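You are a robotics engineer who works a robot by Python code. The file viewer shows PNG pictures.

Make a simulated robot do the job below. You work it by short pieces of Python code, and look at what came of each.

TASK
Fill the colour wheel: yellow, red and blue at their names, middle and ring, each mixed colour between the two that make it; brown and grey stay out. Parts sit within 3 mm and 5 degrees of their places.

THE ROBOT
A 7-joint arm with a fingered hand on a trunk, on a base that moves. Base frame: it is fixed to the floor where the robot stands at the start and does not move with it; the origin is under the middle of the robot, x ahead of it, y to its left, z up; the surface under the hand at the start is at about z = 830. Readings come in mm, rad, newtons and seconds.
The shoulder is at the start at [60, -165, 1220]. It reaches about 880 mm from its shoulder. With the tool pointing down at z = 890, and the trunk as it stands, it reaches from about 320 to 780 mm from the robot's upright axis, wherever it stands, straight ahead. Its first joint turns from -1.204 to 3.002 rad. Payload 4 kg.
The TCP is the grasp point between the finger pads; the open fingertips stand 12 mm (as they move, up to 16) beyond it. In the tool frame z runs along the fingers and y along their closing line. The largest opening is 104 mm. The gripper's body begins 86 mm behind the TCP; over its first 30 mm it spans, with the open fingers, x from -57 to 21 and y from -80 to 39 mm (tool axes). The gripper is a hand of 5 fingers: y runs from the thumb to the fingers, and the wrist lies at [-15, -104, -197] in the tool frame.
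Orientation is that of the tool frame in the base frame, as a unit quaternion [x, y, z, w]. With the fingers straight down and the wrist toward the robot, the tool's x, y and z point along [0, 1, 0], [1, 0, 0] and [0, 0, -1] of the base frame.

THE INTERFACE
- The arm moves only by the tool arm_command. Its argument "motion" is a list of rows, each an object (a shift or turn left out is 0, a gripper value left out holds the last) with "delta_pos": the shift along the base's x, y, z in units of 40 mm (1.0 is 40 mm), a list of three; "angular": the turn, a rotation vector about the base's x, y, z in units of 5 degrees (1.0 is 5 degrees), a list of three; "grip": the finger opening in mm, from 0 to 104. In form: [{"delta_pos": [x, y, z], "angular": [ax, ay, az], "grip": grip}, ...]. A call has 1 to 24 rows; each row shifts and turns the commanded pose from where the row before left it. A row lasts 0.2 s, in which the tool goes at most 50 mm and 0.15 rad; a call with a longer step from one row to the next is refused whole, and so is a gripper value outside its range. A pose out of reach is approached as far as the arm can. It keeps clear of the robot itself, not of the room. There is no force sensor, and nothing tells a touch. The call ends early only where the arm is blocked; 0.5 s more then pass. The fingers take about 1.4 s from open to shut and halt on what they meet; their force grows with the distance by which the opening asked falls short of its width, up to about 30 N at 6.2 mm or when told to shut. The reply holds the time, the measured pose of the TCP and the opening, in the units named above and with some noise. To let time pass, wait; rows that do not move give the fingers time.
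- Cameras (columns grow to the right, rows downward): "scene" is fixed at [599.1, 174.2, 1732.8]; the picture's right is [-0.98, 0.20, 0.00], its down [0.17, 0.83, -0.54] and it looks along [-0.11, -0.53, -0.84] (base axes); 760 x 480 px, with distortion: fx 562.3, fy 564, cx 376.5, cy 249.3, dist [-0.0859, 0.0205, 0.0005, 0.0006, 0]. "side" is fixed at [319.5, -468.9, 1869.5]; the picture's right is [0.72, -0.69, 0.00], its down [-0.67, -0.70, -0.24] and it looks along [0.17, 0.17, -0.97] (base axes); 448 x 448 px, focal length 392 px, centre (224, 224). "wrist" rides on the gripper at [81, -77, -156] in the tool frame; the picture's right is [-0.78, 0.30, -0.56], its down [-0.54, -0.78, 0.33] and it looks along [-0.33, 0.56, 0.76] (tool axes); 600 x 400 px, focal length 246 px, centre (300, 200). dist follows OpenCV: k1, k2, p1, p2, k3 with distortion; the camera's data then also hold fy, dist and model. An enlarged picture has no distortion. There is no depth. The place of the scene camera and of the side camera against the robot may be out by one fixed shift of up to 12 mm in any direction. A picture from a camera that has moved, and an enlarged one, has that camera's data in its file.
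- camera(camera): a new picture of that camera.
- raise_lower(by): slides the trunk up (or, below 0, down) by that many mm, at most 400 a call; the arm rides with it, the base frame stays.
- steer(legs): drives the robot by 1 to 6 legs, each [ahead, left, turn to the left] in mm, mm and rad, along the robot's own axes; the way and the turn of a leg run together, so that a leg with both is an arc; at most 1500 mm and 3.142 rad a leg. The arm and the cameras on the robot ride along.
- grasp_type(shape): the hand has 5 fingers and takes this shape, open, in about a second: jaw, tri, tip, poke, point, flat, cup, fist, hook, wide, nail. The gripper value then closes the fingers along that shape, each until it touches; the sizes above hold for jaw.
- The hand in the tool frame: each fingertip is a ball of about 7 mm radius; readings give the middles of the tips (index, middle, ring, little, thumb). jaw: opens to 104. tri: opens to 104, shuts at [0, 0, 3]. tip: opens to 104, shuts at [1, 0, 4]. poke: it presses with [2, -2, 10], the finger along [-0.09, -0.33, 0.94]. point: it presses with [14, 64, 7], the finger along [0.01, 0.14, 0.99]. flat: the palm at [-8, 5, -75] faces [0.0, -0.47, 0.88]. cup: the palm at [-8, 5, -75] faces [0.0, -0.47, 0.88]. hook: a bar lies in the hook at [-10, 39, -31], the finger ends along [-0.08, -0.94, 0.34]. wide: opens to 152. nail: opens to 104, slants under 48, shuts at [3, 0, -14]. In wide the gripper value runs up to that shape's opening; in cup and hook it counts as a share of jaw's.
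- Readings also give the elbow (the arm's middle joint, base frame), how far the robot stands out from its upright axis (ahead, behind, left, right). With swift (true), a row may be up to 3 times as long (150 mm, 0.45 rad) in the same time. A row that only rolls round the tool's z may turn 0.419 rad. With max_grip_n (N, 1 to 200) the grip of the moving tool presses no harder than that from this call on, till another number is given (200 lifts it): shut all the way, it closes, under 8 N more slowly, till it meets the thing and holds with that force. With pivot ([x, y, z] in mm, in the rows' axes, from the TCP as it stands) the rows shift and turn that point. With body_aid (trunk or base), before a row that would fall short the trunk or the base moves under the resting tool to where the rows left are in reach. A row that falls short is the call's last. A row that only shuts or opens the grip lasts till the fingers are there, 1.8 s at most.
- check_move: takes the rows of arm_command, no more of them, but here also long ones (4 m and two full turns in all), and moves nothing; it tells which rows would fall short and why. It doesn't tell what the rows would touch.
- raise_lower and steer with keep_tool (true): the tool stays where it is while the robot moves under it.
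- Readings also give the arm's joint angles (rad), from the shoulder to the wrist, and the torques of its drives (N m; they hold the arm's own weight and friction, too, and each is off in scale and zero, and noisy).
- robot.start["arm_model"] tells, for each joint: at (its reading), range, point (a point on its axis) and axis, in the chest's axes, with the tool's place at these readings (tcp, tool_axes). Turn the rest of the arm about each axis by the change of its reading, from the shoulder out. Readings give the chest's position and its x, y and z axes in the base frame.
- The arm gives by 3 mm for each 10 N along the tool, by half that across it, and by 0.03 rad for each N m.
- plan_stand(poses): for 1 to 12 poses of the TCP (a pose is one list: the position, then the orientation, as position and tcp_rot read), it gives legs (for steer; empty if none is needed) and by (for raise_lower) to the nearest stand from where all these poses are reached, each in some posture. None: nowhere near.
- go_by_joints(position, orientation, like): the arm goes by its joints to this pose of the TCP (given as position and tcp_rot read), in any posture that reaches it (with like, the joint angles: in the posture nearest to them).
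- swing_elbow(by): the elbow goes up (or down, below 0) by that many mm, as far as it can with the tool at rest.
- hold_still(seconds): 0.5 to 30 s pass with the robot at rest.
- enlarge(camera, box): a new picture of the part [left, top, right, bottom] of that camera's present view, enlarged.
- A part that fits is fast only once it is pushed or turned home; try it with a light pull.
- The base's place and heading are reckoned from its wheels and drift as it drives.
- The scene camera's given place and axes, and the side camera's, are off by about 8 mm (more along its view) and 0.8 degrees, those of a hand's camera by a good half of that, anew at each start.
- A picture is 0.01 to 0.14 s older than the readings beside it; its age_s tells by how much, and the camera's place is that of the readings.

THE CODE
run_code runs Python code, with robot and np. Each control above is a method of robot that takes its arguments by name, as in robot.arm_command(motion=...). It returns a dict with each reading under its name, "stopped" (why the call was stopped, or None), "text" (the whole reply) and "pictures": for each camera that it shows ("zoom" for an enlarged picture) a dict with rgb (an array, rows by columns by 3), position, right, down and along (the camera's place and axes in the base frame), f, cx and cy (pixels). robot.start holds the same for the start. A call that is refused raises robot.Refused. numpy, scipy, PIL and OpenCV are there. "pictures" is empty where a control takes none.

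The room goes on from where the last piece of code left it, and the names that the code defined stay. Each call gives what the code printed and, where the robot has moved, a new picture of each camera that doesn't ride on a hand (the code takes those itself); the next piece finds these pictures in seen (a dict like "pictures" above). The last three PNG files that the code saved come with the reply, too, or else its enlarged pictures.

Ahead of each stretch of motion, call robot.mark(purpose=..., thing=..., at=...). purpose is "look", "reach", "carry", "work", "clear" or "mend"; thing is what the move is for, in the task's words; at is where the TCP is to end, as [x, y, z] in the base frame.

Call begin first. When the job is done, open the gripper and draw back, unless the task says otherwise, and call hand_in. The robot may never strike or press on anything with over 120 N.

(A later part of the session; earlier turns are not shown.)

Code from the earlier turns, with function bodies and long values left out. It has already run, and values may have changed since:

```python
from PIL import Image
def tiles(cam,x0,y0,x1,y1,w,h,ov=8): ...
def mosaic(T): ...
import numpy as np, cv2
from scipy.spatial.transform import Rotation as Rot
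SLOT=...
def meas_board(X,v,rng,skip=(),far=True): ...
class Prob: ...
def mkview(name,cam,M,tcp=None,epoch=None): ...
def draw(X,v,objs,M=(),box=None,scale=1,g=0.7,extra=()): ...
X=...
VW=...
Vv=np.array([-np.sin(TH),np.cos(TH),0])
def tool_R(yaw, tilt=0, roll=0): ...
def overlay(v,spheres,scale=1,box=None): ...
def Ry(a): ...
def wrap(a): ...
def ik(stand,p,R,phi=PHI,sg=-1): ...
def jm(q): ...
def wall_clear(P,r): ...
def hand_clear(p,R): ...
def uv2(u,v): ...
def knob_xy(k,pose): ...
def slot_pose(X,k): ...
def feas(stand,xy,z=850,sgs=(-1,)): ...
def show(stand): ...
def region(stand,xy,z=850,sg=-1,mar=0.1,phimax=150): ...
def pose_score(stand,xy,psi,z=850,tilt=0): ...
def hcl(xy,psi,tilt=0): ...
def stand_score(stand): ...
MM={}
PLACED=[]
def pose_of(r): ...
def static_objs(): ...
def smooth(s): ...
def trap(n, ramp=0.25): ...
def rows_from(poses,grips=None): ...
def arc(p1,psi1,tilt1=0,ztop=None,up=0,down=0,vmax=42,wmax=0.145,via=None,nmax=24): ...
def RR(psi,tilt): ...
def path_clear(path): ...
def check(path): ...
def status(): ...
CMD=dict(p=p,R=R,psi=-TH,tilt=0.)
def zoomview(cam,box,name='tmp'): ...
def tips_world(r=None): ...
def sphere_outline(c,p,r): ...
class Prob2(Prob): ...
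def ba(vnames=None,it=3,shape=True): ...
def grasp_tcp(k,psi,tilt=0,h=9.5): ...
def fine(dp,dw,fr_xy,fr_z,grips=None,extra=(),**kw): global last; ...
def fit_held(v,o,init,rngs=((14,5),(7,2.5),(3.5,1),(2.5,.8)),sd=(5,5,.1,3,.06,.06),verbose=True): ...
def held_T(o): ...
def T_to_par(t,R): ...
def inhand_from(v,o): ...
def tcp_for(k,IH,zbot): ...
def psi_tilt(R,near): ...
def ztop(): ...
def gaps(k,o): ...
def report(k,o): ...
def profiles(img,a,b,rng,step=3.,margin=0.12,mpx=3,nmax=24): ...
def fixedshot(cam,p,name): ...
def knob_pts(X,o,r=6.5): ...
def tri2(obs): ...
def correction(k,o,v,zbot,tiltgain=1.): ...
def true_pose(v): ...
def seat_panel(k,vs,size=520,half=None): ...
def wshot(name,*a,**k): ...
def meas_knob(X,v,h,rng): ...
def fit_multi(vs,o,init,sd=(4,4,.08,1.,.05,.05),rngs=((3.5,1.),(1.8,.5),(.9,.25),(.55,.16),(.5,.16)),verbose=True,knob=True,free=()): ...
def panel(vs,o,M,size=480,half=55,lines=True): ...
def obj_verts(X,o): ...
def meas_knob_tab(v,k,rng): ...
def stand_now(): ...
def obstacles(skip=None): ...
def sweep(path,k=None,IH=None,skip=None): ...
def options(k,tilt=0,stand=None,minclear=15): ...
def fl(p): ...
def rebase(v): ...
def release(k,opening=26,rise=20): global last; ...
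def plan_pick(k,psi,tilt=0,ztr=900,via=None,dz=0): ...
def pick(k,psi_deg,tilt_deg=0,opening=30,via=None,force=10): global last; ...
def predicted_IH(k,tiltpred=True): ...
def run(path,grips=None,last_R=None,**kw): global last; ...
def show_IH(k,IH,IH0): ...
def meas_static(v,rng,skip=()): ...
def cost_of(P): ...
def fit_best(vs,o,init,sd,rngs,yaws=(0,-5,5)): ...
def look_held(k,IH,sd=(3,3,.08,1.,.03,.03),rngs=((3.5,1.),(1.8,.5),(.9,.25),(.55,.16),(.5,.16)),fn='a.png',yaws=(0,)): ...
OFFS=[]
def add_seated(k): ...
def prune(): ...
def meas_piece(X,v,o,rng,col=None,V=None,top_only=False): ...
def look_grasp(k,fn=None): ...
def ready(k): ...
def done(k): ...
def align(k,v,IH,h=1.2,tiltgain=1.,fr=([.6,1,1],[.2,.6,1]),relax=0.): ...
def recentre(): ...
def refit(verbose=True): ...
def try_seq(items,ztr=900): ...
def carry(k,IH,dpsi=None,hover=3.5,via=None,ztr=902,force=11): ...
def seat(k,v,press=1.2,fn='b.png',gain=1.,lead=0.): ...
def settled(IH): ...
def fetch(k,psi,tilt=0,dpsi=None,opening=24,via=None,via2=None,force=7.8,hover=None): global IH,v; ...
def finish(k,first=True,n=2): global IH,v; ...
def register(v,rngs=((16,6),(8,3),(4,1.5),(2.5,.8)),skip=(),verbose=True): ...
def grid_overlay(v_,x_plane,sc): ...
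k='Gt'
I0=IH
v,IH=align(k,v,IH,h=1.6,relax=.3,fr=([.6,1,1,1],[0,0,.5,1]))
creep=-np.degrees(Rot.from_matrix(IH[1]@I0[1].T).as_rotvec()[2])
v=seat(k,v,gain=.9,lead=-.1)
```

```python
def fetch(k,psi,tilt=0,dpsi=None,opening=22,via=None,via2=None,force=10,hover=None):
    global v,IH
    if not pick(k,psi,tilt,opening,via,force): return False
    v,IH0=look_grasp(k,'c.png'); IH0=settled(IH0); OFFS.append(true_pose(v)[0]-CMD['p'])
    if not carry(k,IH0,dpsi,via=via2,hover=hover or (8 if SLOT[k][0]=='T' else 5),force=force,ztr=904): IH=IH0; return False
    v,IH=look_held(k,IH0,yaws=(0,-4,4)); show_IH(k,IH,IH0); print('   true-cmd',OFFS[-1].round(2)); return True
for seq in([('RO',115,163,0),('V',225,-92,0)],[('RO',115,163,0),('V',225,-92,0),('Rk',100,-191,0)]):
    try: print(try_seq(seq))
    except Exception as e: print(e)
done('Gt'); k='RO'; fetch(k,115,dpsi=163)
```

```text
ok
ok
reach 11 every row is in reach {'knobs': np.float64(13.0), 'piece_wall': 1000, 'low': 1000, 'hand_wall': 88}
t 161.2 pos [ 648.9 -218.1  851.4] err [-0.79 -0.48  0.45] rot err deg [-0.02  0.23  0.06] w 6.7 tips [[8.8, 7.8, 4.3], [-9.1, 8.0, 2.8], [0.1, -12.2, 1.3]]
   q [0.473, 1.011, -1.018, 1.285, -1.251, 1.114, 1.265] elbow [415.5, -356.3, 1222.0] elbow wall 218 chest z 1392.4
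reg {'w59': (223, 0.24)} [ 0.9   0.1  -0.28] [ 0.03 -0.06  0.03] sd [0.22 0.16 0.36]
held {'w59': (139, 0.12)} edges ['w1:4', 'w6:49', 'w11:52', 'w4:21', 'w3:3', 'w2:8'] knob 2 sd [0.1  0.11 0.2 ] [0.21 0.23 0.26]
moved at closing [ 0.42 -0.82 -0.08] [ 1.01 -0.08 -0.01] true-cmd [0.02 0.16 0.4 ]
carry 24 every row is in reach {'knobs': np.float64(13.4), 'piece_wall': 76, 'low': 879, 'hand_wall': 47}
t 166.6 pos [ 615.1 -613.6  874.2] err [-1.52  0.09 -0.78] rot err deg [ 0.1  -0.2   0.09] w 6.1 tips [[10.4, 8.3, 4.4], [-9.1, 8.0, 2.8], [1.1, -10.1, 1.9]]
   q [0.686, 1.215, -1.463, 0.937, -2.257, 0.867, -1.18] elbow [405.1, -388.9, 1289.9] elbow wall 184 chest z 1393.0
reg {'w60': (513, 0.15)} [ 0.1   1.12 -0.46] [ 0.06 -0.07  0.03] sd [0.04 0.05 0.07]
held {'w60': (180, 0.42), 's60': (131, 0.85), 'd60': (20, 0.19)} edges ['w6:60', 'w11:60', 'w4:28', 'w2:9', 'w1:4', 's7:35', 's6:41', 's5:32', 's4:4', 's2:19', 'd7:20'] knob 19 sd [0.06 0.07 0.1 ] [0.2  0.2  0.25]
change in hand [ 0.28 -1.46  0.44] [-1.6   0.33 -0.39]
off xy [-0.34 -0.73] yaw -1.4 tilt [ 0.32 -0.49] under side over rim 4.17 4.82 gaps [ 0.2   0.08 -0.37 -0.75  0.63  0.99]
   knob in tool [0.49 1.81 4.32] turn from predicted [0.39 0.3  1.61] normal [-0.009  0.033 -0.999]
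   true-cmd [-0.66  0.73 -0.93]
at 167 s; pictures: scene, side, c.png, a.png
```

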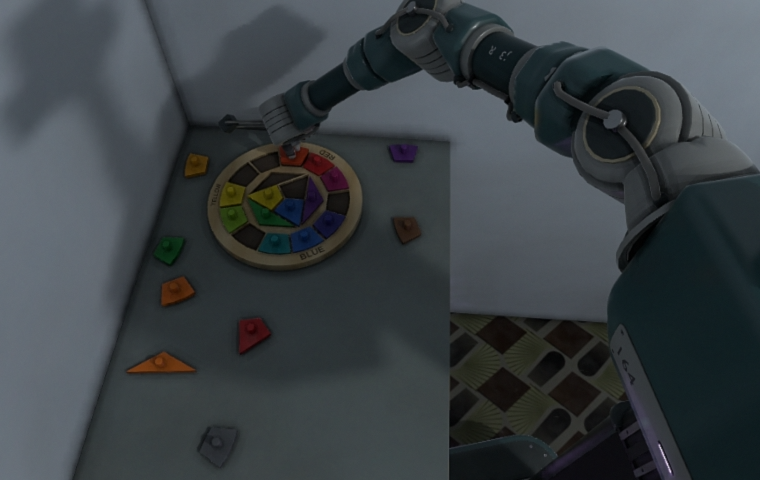

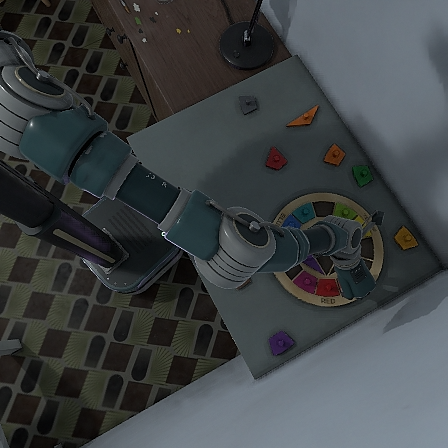

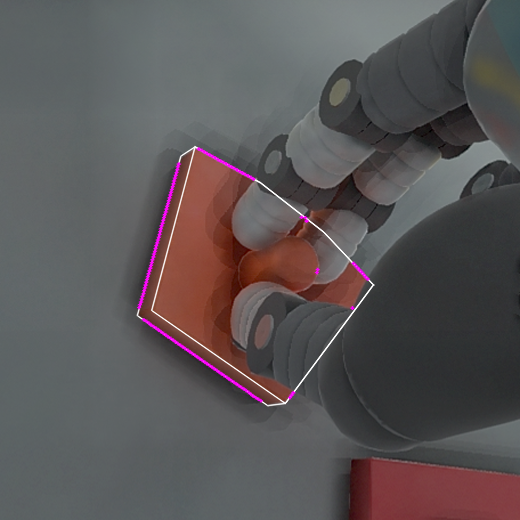

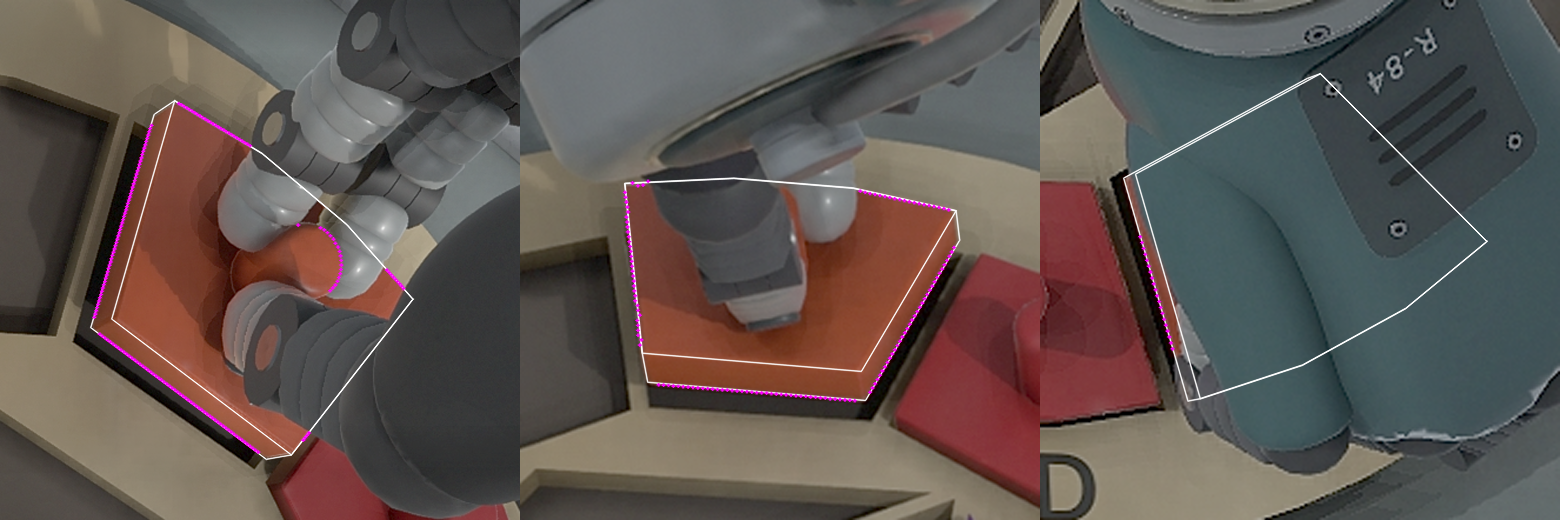

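```python
def board_check(n):
    vs_=[VW['s'+n],VW['d'+n]]; M=[m for v_ in vs_ for m in meas_board(X,v_,3,skip=PLACED+[k])]
    b0=X['board'].copy(); P=Prob(X,{v_['name']:v_ for v_ in vs_},M,['board'],{'board':(b0.copy(),[1,1,.01])}).solve(3,.8)
    print('board shift',((X['board']-b0)*[1,1,57.3]).round(2),P.stats(),(P.sd['board']*[1,1,57.3]).round(2)); X['board']=b0
board_check('60')
finish(k); status()
```

```text
board shift [ 0.06 -0.   -0.01] {'s60': (421, 0.09), 'd60': (42, 0.09)} [0.04 0.03 0.02]
correct [ 0.28  1.07 -3.5 ] [-0.33  0.49  1.4 ]
reg {'w61': (575, 0.15)} [ 0.59 -0.17  0.52] [ 0.05 -0.05  0.01] sd [0.03 0.04 0.06]
held {'w61': (154, 0.6), 's61': (123, 0.66), 'd61': (10, 0.3)} edges ['w6:60', 'w11:30', 'w4:30', 'w2:10', 'w1:4', 's7:28', 's6:41', 's11:30', 's4:6', 's2:18', 'd7:10'] knob 20 sd [0.07 0.08 0.12] [0.13 0.19 0.15]
change in hand [ 0.27 -0.14 -0.95] [ 2.06  0.79 -1.75]
off xy [-0.84  0.17] yaw 1.86 tilt [ 0.77 -1.59] under side over rim -0.41 1.59 gaps [-0.65 -0.39  0.3   1.05  0.78  0.09]
   true-cmd [-1.51  0.83 -0.34]
correct [ 0.92 -0.18  0.34] [ 0.05  0.03 -1.85]
reg {'w62': (611, 0.15)} [ 0.28  0.54 -0.67] [-0.02 -0.09  0.08] sd [0.03 0.04 0.06]
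held {'w62': (181, 0.35), 's62': (125, 0.35), 'd62': (27, 0.18)} edges ['w6:60', 'w11:60', 'w4:30', 'w2:11', 's7:32', 's6:41', 's5:31', 's4:3', 's2:18', 'd7:27'] knob 20 sd [0.06 0.09 0.13] [0.21 0.19 0.24]
change in hand [-0.72  0.65  0.16] [-1.74  0.87  1.85]
off xy [-0.    0.48] yaw -1.55 tilt [1.68 0.27] under side over rim 0.41 2.15 gaps [-0.18  1.35  0.87  0.43  0.25 -0.31]
   true-cmd [-0.79  0.65 -0.22]
seat [-0.05 -0.4  -7.19] [ 0.01 -0.05  1.96]
reg {'w63': (607, 0.14)} [-0.48 -0.31  0.94] [ 0.   -0.   -0.03] sd [0.02 0.03 0.06]
under side now about -4.56 (floor -4.75)
t 169.0 pos [ 617.3 -612.7  865.4] err [-0.47  0.51  0.77] rot err deg [0.09 0.06 0.07] w 4.5 tips [[8.6, 8.7, 4.2], [-9.4, 8.1, 4.1], [-0.2, -11.2, 1.9]]
   q [0.677, 1.19, -1.468, 0.902, -2.264, 0.845, -1.197] elbow [408.9, -384.6, 1282.8] elbow wall 189 chest z 1393.0
at 169 s; pictures: scene, side, a.png, b.png
```

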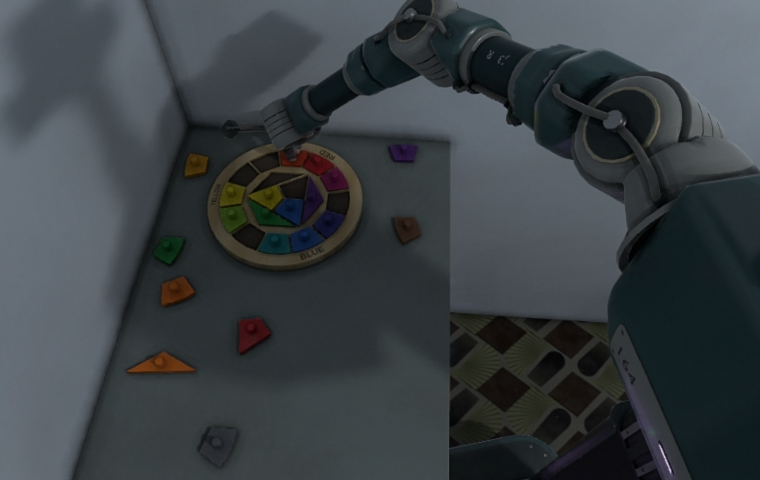

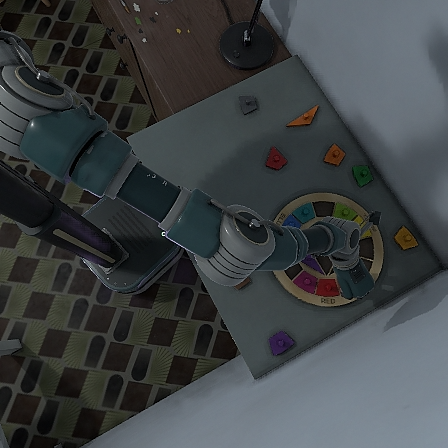

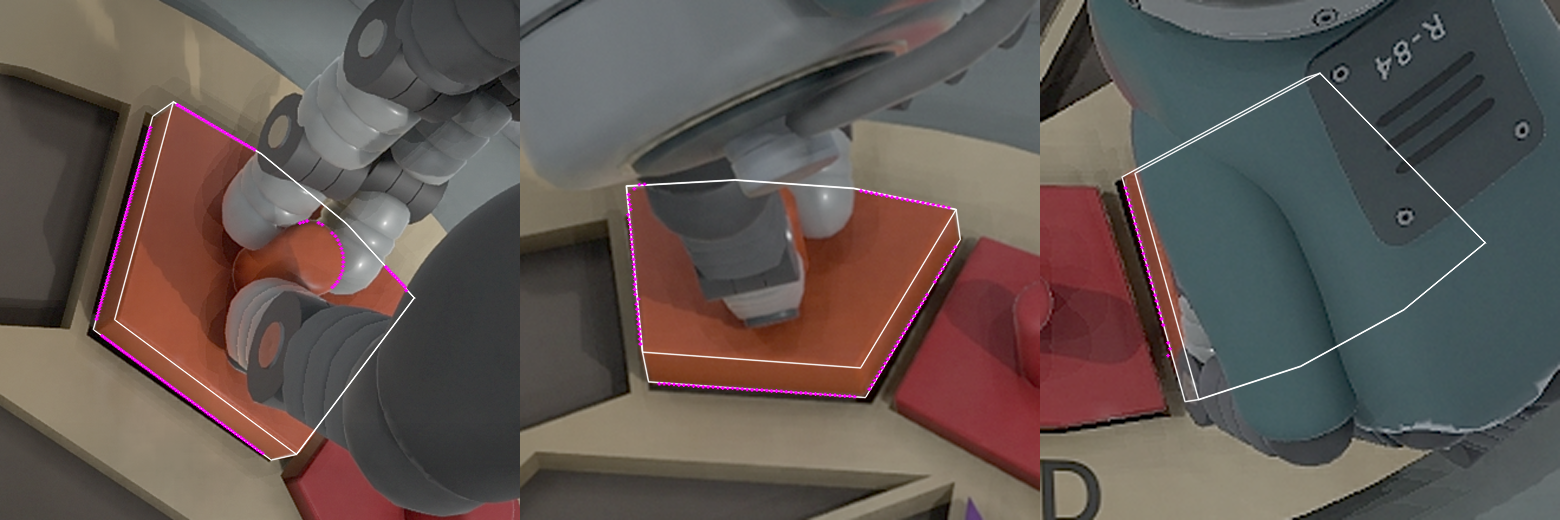

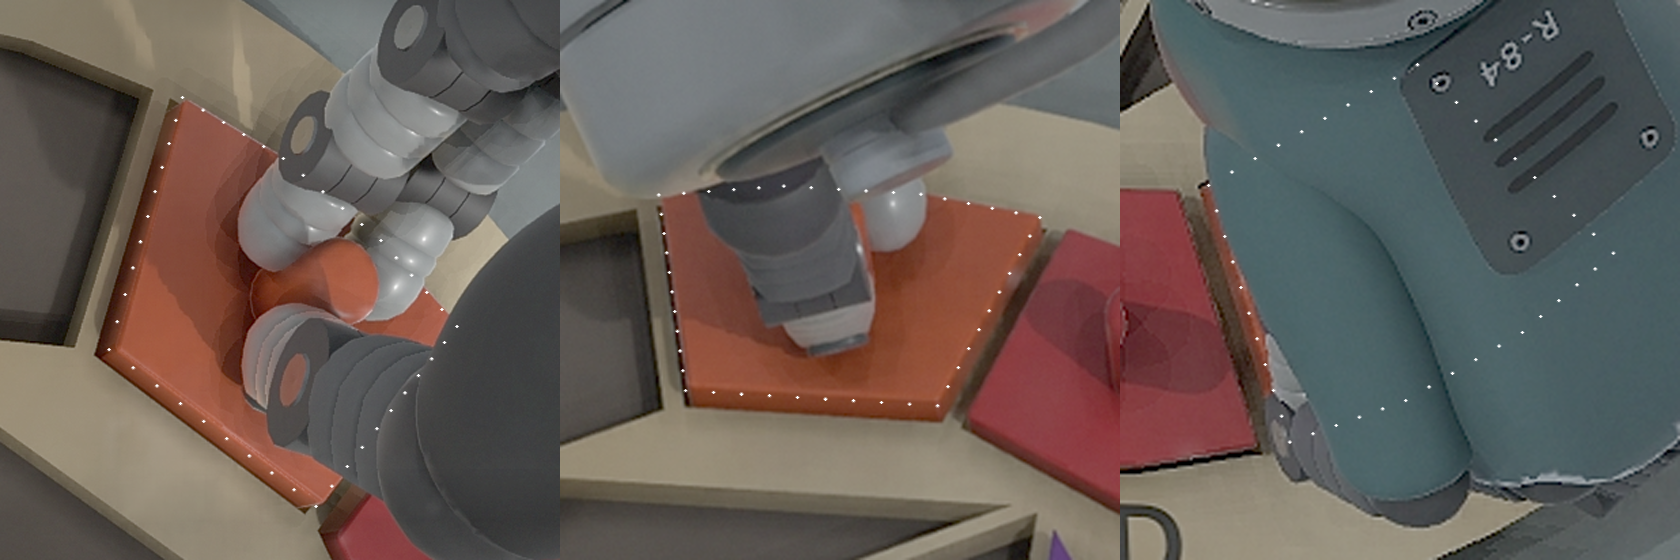

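```python
P=refit()
print(try_seq([('V',225,-92,0)]))
done('RO'); k='V'
path=plan_pick(k,np.radians(225),via=25*Vv); print([(round(np.degrees(a)),round(hand_clear(p,RR(a,b)))) for p,a,b in path])
ok=pick(k,225,0,22,25*Vv,10)
if ok:
    v,IH0=look_grasp(k,'c.png'); IH0=settled(IH0)
    vd=zoomview('side',[235,290,345,400]); Image.fromarray(draw(X,vd,[],scale=2,g=.55)).save('a.png')
    vs=zoomview('scene',[340,70,480,180]); Image.fromarray(draw(X,vs,[],scale=1.5,g=.55)).save('b.png')
```

```text
z [829.514   7.964  18.351   4.713] board [ 643.771 -511.367   -0.258] cam [ 0.529 -2.01  -7.653 -0.004  0.004 -0.001 -0.   ]
{'B': [0.7, 0.72, -0.03], 'BG': [0.15, 0.38, -0.01], 'BV': [-0.93, -0.05, 0.12], 'Bk': [-0.42, 0.42, -0.04], 'R': [-0.26, 0.75, 0.02], 'RV': [-0.83, 0.5, -0.08], 'Vt': [-0.14, -0.84, 0.45], 'Y': [-0.25, -0.52, -0.7], 'YG': [0.2, 0.53, -0.58], 'Yk': [0.82, -0.39, -0.05]}
ok
[(278, 48), (272, 52), (264, 56), (256, 57), (247, 52), (239, 42), (231, 26), (225, 13), (225, 13), (225, 13)]
reach 10 every row is in reach {'knobs': np.float64(13.2), 'piece_wall': 1000, 'low': 1000, 'hand_wall': 13}
t 174.2 pos [ 385.1 -597.6  851.9] err [-0.79  0.47  1.12] rot err deg [-0.47 -0.12  0.04] w 7.4 tips [[8.9, 10.1, 4.9], [-8.6, 8.9, 4.3], [0.2, -13.8, 2.6]]
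   q [0.382, 1.407, -1.527, 1.096, -1.745, 0.949, -0.588] elbow [343.9, -409.2, 1323.3] elbow wall 148 chest z 1393.0
reg {} [0. 0. 0.] [0. 0. 0.] sd [1.2 1.2 1. ]
held {'w64': (125, 0.25)} edges ['w1:14', 'w0:10', 'w11:56', 'w10:23', 'w3:17'] knob 5 sd [0.14 0.08 0.21] [0.27 0.26 0.23]
moved at closing [-0.17 -0.2  -0.26] [ 0.37 -0.05 -0.11] true-cmd [-1.46 -0.06  0.94]
at 174 s; pictures: scene, side, c.png, a.png, b.png
```

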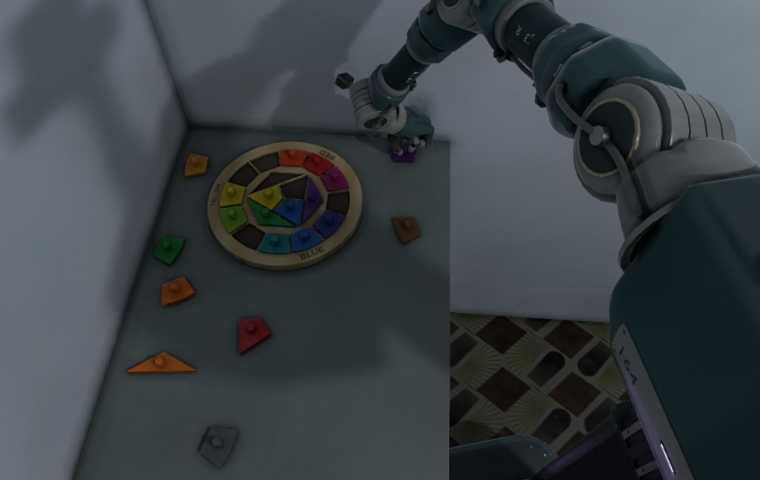

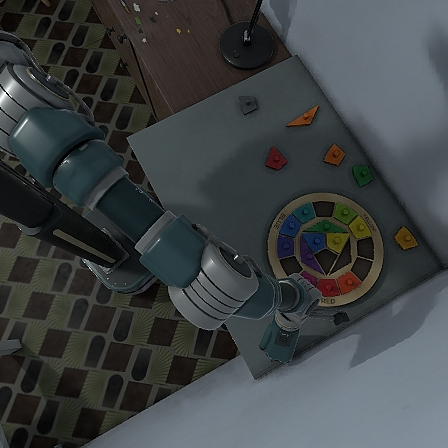

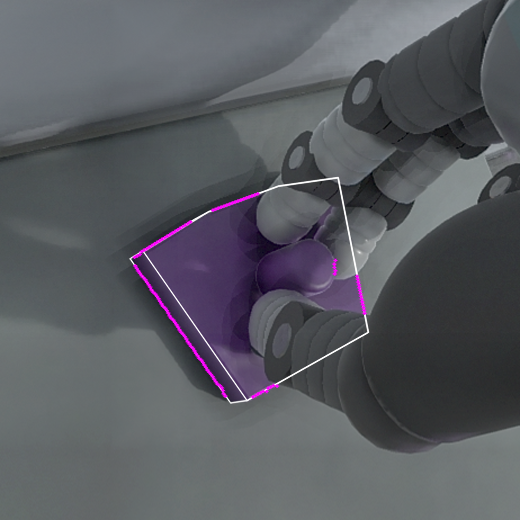

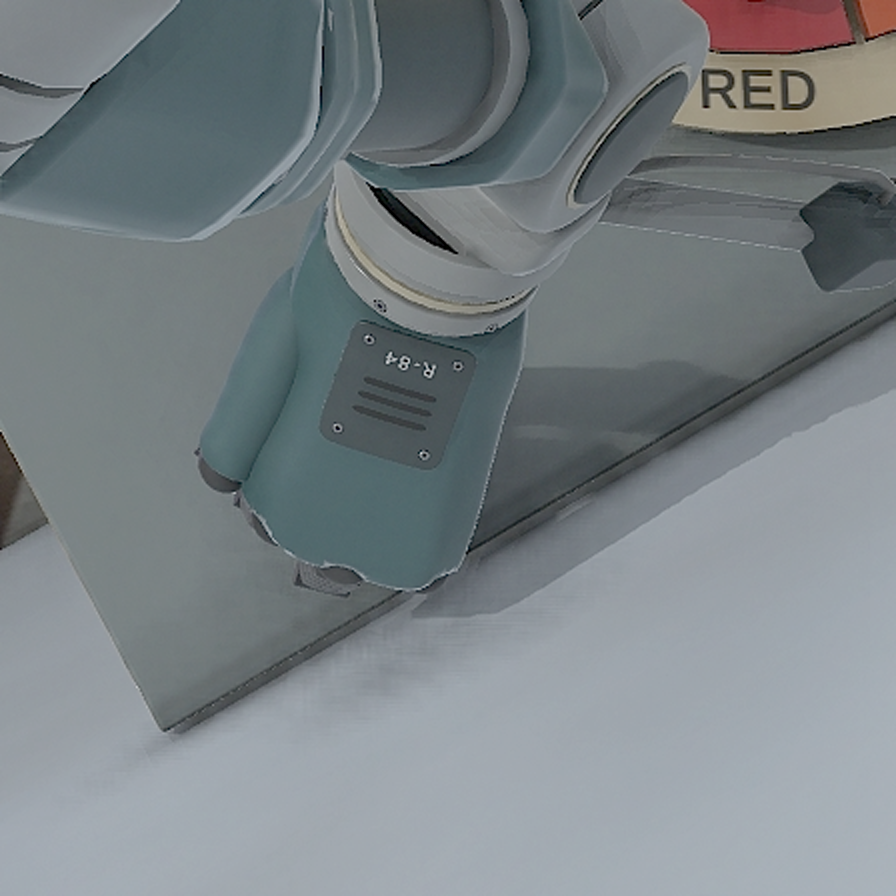

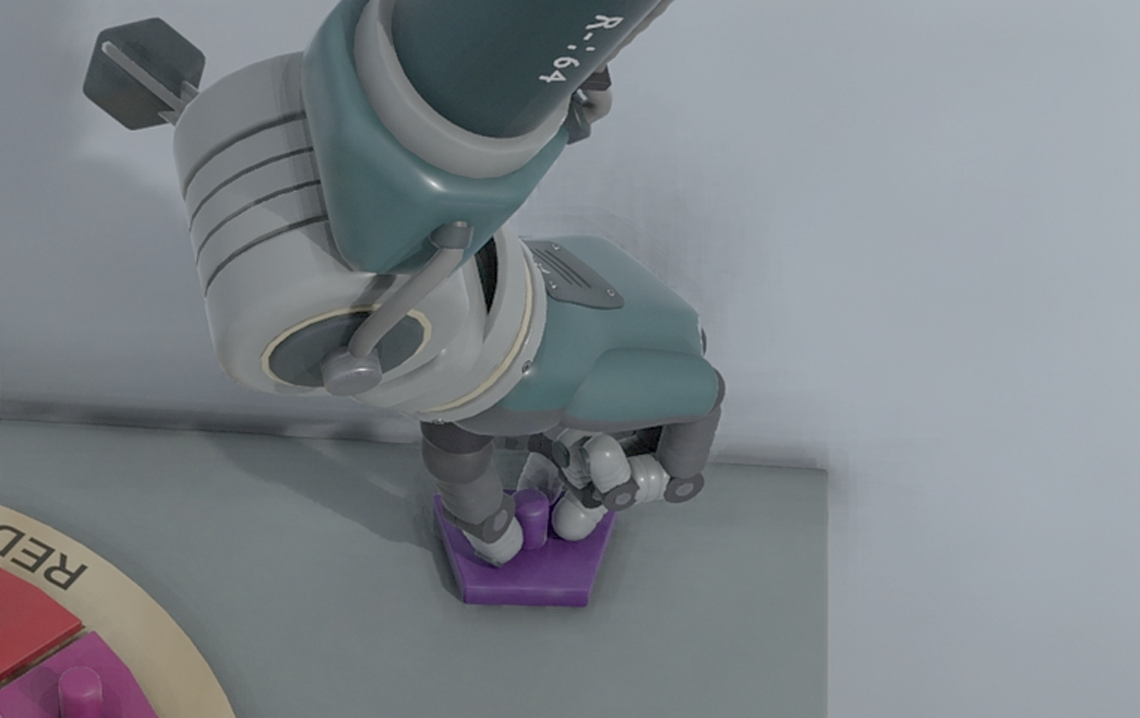

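```python
MM.pop('w64',None)
tp,tR=tcp_for(k,IH0,ztop()+5); psi,tl=psi_tilt(tR,CMD['psi']-np.radians(92))
path=arc(tp,psi,tl,up=904-CMD['p'][2],down=904-tp[2],via=45*Vv); print([(round(np.degrees(a)),round(hand_clear(p,RR(a,b)))) for p,a,b in path])
if path_clear(path)>8 and carry(k,IH0,-92,hover=5,via=45*Vv,ztr=904,force=10):
    v,IH=look_held(k,IH0,yaws=(0,-4,4)); show_IH(k,IH,IH0)
```

```text
[(225, 13), (225, 13), (222, 24), (214, 39), (206, 47), (198, 53), (190, 57), (182, 60), (174, 61), (166, 61), (158, 59), (150, 57), (142, 56), (134, 56), (133, 56), (133, 56)]
carry 16 every row is in reach {'knobs': np.float64(23.2), 'piece_wall': 30, 'low': 871, 'hand_wall': 13}
t 178.1 pos [ 543.4 -484.7  874.9] err [ 1.35 -0.63 -0.69] rot err deg [0.13 0.28 0.24] w 3.8 tips [[10.1, 7.6, 4.8], [-9.9, 6.2, 2.4], [0.5, -10.9, 2.1]]
   q [0.667, 1.025, -1.318, 0.367, -1.026, 1.632, 0.206] elbow [442.2, -358.1, 1244.7] elbow wall 223 chest z 1392.1
reg {'w65': (521, 0.24)} [-0.18 -0.43  0.03] [ 0.17 -0.04 -0.  ] sd [0.1  0.09 0.18]
held {'w65': (140, 0.38), 's65': (81, 0.31), 'd65': (51, 0.37)} edges ['w1:5', 'w0:18', 'w11:40', 'w10:31', 'w3:27', 's0:13', 's3:6', 's8:16', 's7:46', 'd5:25', 'd10:15', 'd9:11'] knob 19 sd [0.04 0.07 0.09] [0.12 0.3  0.27]
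change in hand [-0.46 -0.15  0.83] [ 5.93 -1.15 -2.74]
off xy [ 0.63 -1.39] yaw 6.31 tilt [-0.89 -2.53] under side over rim 2.86 5.17 gaps [-0.11 -1.    0.6   2.41 -3.24 -2.31]
   knob in tool [2.11 1.03 4.75] turn from predicted [ 2.36 -1.62 -5.98] normal [ 0.028  0.066 -0.997]
at 178 s; pictures: scene, side, a.png
```

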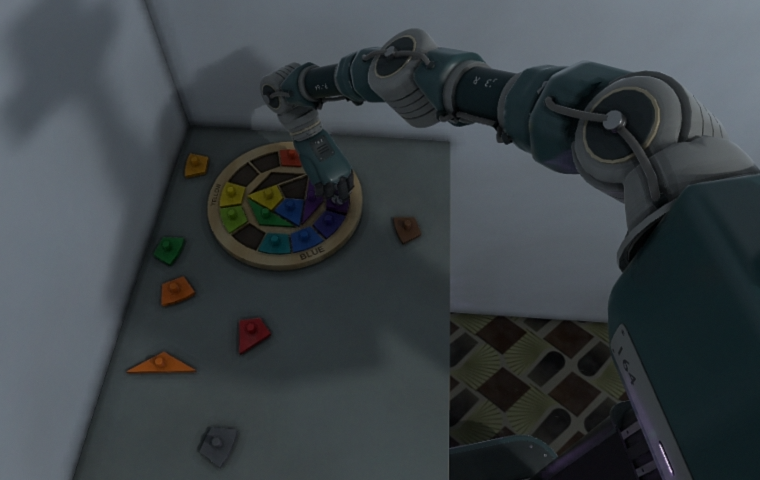

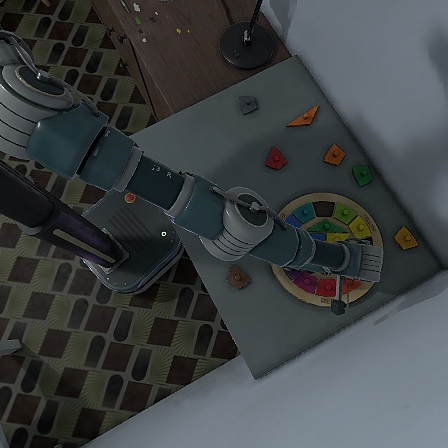

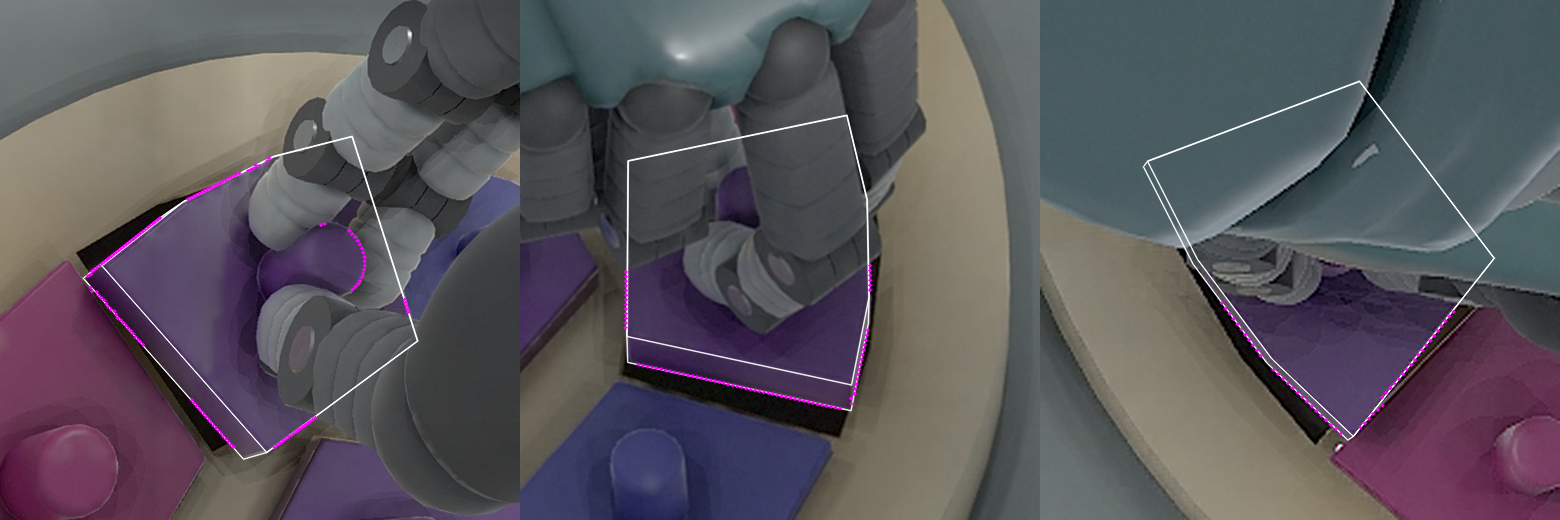

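```python
for g in(1,.5,0):
    dp,dw=correction(k,'h_'+k,v,ztop()-6,g)
    R1=Rot.from_rotvec(dw).as_matrix()@CMD['R']; r=ik(stand_now(),CMD['p']+dp,R1)
    print(g,dp,np.degrees(dw),None if r is None else r[0][0,3],robot.check_move(motion=[{'delta_pos':list(dp/40),'angular':list(np.degrees(dw)/5)}])['text'].split('\nfinger')[0])
```

```text
1 [  0.301   0.767 -10.03 ] [ 1.031  2.473 -6.308] None would fall short: row 1 (row 1: the arm is stretched; short by 7.0 mm and 0.087 rad; the last pose is in reach with the trunk moved by -150.0 mm; with body_aid the robot looks for a place from which the rows are in reach)
0.5 [-0.18   0.937 -9.976] [ 0.655  1.188 -6.305] None would fall short: row 1 (row 1: the arm is stretched; short by 6.0 mm and 0.052 rad; the last pose is in reach with the trunk moved by -150.0 mm; with body_aid the robot looks for a place from which the rows are in reach)
0 [-0.662  1.108 -9.934] [ 0.278 -0.098 -6.302] 0.3317340209531474 every row is in reach
at 178 s; pictures: scene, side
```

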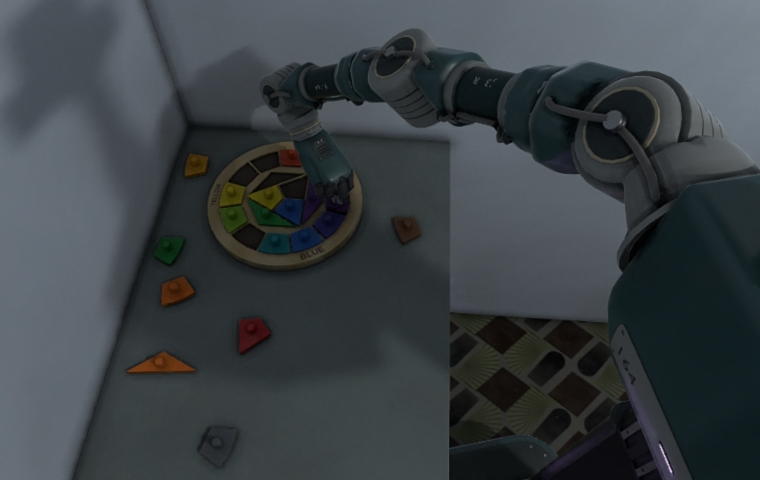

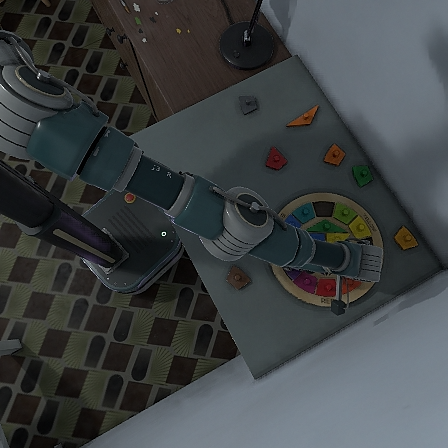

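```python
I0=IH
v,IH=align(k,v,IH,h=2.0,tiltgain=0,fr=([.6,1,1,1],[0,0,.5,1])); status()
creep=-np.degrees(Rot.from_matrix(IH[1]@I0[1].T).as_rotvec()[2]); print(creep)
if gaps(k,'h_'+k).min()>-0.6 and obj_verts(X,'h_'+k)[:,2].min()>ztop()+.1 or ready(k): v=seat(k,v,gain=.85,lead=.2*creep); status()
```

```text
correct [-0.66  1.11 -1.93] [ 0.28 -0.1  -6.3 ]
reg {'w66': (486, 0.37)} [ 0.76 -0.58 -1.1 ] [ 0.11 -0.   -0.05] sd [0.12 0.09 0.18]
held {'w66': (139, 0.48), 's66': (70, 0.42), 'd66': (45, 0.46)} edges ['w0:20', 'w11:39', 'w10:28', 'w3:31', 's0:12', 's9:17', 's7:41', 'd5:26', 'd10:15', 'd9:4'] knob 21 sd [0.05 0.13 0.1 ] [0.15 0.51 0.3 ]
change in hand [ 0.2  -0.35 -0.31] [-1.77  0.14  0.2 ]
off xy [-0.34 -0.61] yaw -1.92 tilt [-1.03 -2.36] under side over rim 1.18 3.3 gaps [ 0.61  0.93  0.19 -0.5  -0.45  0.22]
   true-cmd [ 0.63 -1.5  -1.41]
t 179.3 pos [ 542.1 -484.8  872.4] err [ 0.71 -1.84 -1.26] rot err deg [-0.19  0.11  0.2 ] w 1.9 tips [[8.6, 8.5, 5.1], [-9.5, 6.4, 4.3], [0.7, -10.7, 2.1]]
   q [0.628, 1.044, -1.279, 0.38, -0.967, 1.609, 0.279] elbow [432.5, -358.7, 1245.0] elbow wall 220 chest z 1392.1
-1.772904802654022
seat [ 0.29  0.58 -8.09] [-0.08  0.03  2.27]
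reg {'w67': (415, 0.37)} [1.27 0.65 0.93] [0.15 0.1  0.09] sd [0.12 0.11 0.21]
under side now about -4.67 (floor -4.75)
t 180.3 pos [ 543.2 -485.1  865.5] err [ 1.52 -2.73 -0.07] rot err deg [ 0.09  0.2  -0.07] w 2.3 tips [[8.6, 8.5, 5.1], [-8.5, 4.9, 4.4], [-0.1, -11.4, 3.6]]
   q [0.689, 0.897, -1.344, 0.094, -0.984, 1.688, 0.133] elbow [463.3, -334.2, 1221.3] elbow wall 252 chest z 1394.4
at 180 s; pictures: scene, side, a.png, b.png
```

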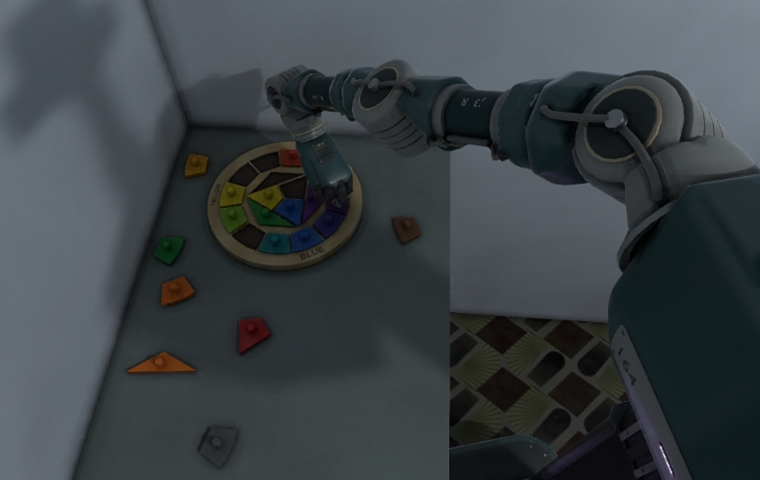

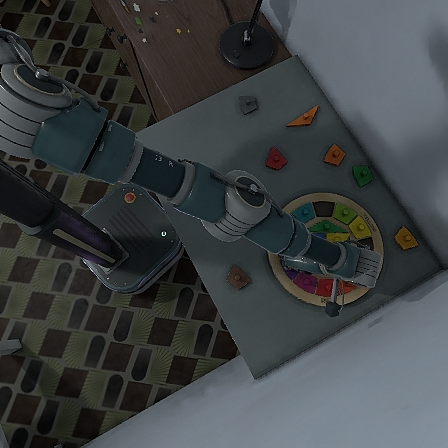

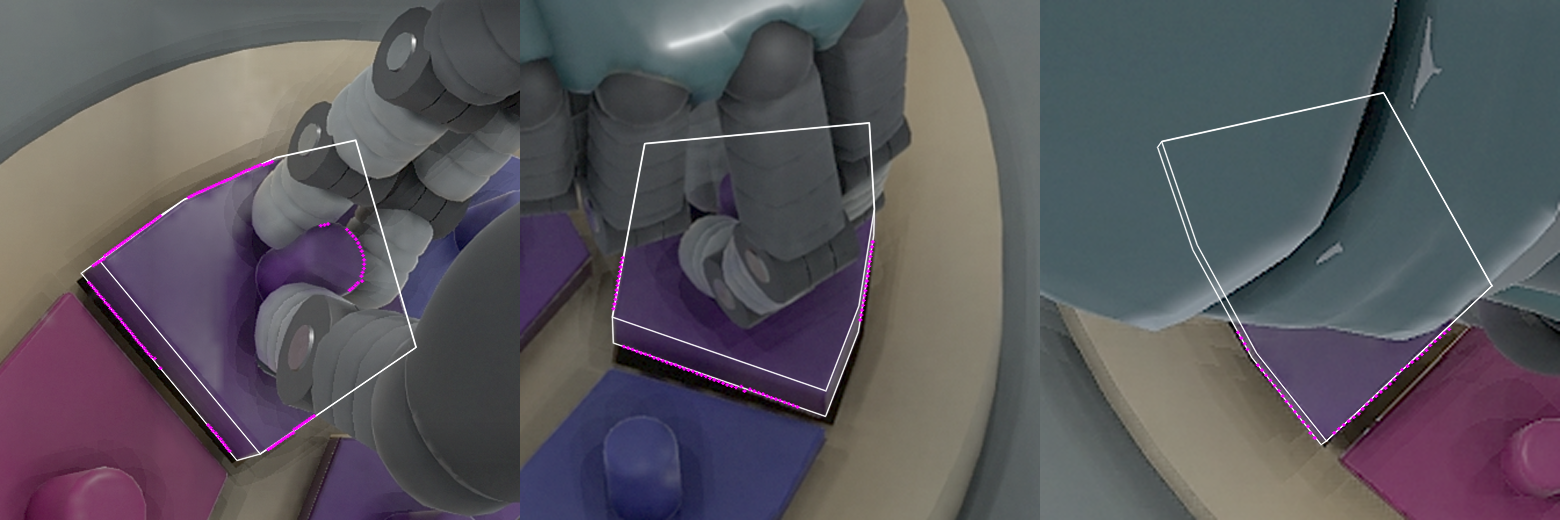

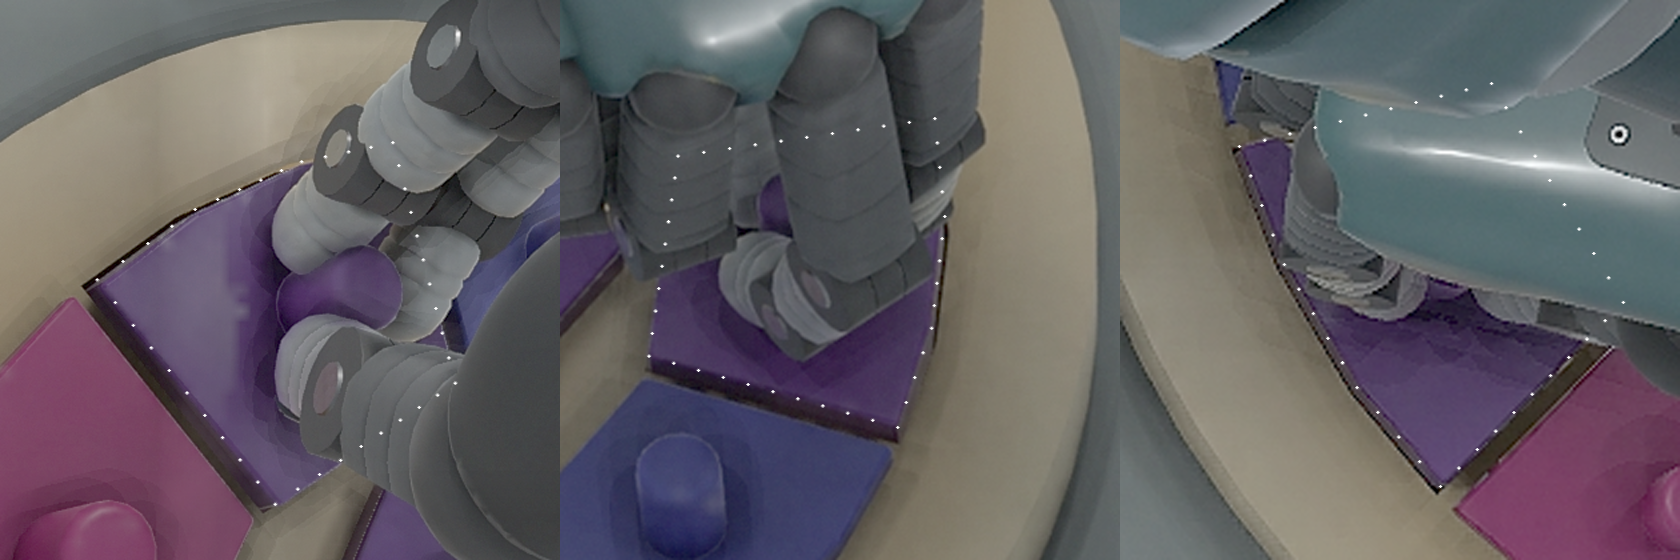

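```python
OFFS[:]=OFFS[:1]; OFFS[0]=OFFS[0]*.5
done('V'); status()
for seq in([('Rk',105,-191,0),('Ot',-30,24,0)],[('Rk',105,169,0),('Ot',330,24,0)]):
    try: print(try_seq(seq))
    except Exception as e: print(e)
k='Rk'; ok=pick(k,105,0,22,None,10)
src=r'''
def board_views(tag):
    a=mosaic(tiles('scene',200,134,372,274,127,80,14)); b=mosaic(tiles('side',258,184,393,316,75,75,12))
    for n,cam,m in(('S'+tag,'scene',a),('D'+tag,'side',b)): VW[n]=mkview(n,cam,m)
    return VW['S'+tag],VW['D'+tag]
def check_seated(vs,verbose=True):
    out={}
    for kk in PLACED:
        sp=slot_pose(X,kk); o='t_'+kk; z=ztop()-X['z'][3]; X[o]=np.array([sp[0],sp[1],sp[2],z,0,0]); pr={o:(X[o].copy(),[1,1,.02,2,.03,.03])}
        for rng in(5,3,2):
            M=[m for v_ in vs for m in meas_piece(X,v_,o,rng,top_only=True)]
            P=Prob(X,{v_['name']:v_ for v_ in vs},M,[o],pr).solve(3,.7)
        d=X[o]-pr[o][0]; out[kk]=d
        if verbose: print('%-3s xy'%kk,d[:2].round(2),'yaw %.2f'%np.degrees(d[2]),'z %.2f +-%.2f'%(d[3],P.sd[o][3]),'tilt',np.degrees(d[4:]).round(1),P.stats())
    return out
'''
open('lib22.py','w').write(src); exec(src)
if ok:
    v,IH0=look_grasp(k,'c.png'); IH0=settled(IH0)
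    bs=board_views('a'); check_seated(bs)
    Image.fromarray(draw(X,bs[0],[],scale=1.3,g=.6)).save('a.png'); Image.fromarray(draw(X,bs[1],[],scale=1.3,g=.6)).save('b.png')
```

```text
t 183.4 pos [ 541.5 -483.2  884.9] err [-0.44 -0.52 -0.25] rot err deg [-0.14  0.16 -0.2 ] w 29.8 tips [[7.6, 19.4, 3.1], [-9.4, 16.5, 3.1], [-0.4, -21.2, 1.8]]
   q [0.62, 1.105, -1.258, 0.504, -0.991, 1.595, 0.316] elbow [419.9, -372.8, 1260.2] elbow wall 203 chest z 1395.8
ok
ok
reach 10 every row is in reach {'knobs': np.float64(11.8), 'piece_wall': 1000, 'low': 1000, 'hand_wall': 58}
t 186.9 pos [ 727.8 -246.8  851.1] err [-1.75  0.31  0.32] rot err deg [ 0.12  0.34 -0.04] w 6.3 tips [[9.3, 6.6, 4.3], [-9.4, 11.4, 4.3], [-0.4, -13.6, 3.5]]
   q [0.735, 0.887, -1.237, 0.918, -1.051, 1.117, 1.21] elbow [474.6, -330.5, 1225.6] elbow wall 258 chest z 1394.4
reg {} [0. 0. 0.] [0. 0. 0.] sd [1.2 1.2 1. ]
held {'w68': (136, 0.26)} edges ['w4:47', 'w3:21', 'w2:18', 'w5:43'] knob 7 sd [0.12 0.12 0.25] [0.24 0.28 0.24]
moved at closing [ 0.14  0.73 -0.33] [0.09 0.03 0.04] true-cmd [-1.26  1.09  0.35]
BG  xy [0.56 1.15] yaw -0.46 z -0.11 +-0.27 tilt [ 0.4 -0.1] {'Sa': (88, 0.22), 'Da': (74, 0.21)}
RV  xy [-0.9   1.17] yaw -0.30 z 1.27 +-0.23 tilt [ 0.7 -0.1] {'Sa': (78, 0.11), 'Da': (68, 0.2)}
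Y   xy [-0.48  0.17] yaw -0.41 z -0.91 +-1.50 tilt [ 0.4 -0.2] {'Da': (45, 0.09)}
Yk  xy [0.6  0.39] yaw -0.35 z -0.17 +-0.37 tilt [-0.4  0. ] {'Sa': (13, 0.15), 'Da': (97, 0.13)}
BV  xy [-0.76  0.63] yaw -0.65 z -0.65 +-0.31 tilt [-0.7  2.2] {'Sa': (83, 1.21), 'Da': (65, 0.4)}
B   xy [0.57 1.71] yaw -0.44 z -0.01 +-0.21 tilt [0.4 0.4] {'Sa': (125, 0.2), 'Da': (77, 0.2)}
Vt  xy [-0.88  0.23] yaw 0.27 z -0.57 +-0.88 tilt [ 0.5 -0.2] {'Sa': (113, 0.15), 'Da': (57, 0.34)}
YG  xy [-0.09  0.91] yaw -0.78 z 0.07 +-0.50 tilt [ 0.3 -0.1] {'Sa': (11, 0.08), 'Da': (75, 0.15)}
R   xy [-0.67  1.71] yaw -0.41 z -1.53 +-1.72 tilt [0. 0.] {'Da': (68, 0.23)}
Bk  xy [-1.33  0.43] yaw -0.37 z 0.56 +-0.38 tilt [-0.4  0. ] {'Sa': (68, 0.14), 'Da': (78, 0.37)}
Gt  xy [0.48 0.04] yaw -0.13 z -0.51 +-0.22 tilt [0.1 0.5] {'Sa': (7, 0.17), 'Da': (111, 0.2)}
RO  xy [-0.56  0.84] yaw -0.21 z -1.29 +-1.63 tilt [-0.2  0.1] {'Da': (81, 0.2)}
V   xy [-0.16  1.52] yaw -0.62 z -0.30 +-0.43 tilt [-1.1 -0.4] {'Sa': (96, 0.2), 'Da': (101, 0.32)}
at 187 s; pictures: scene, side, c.png, a.png, b.png
```

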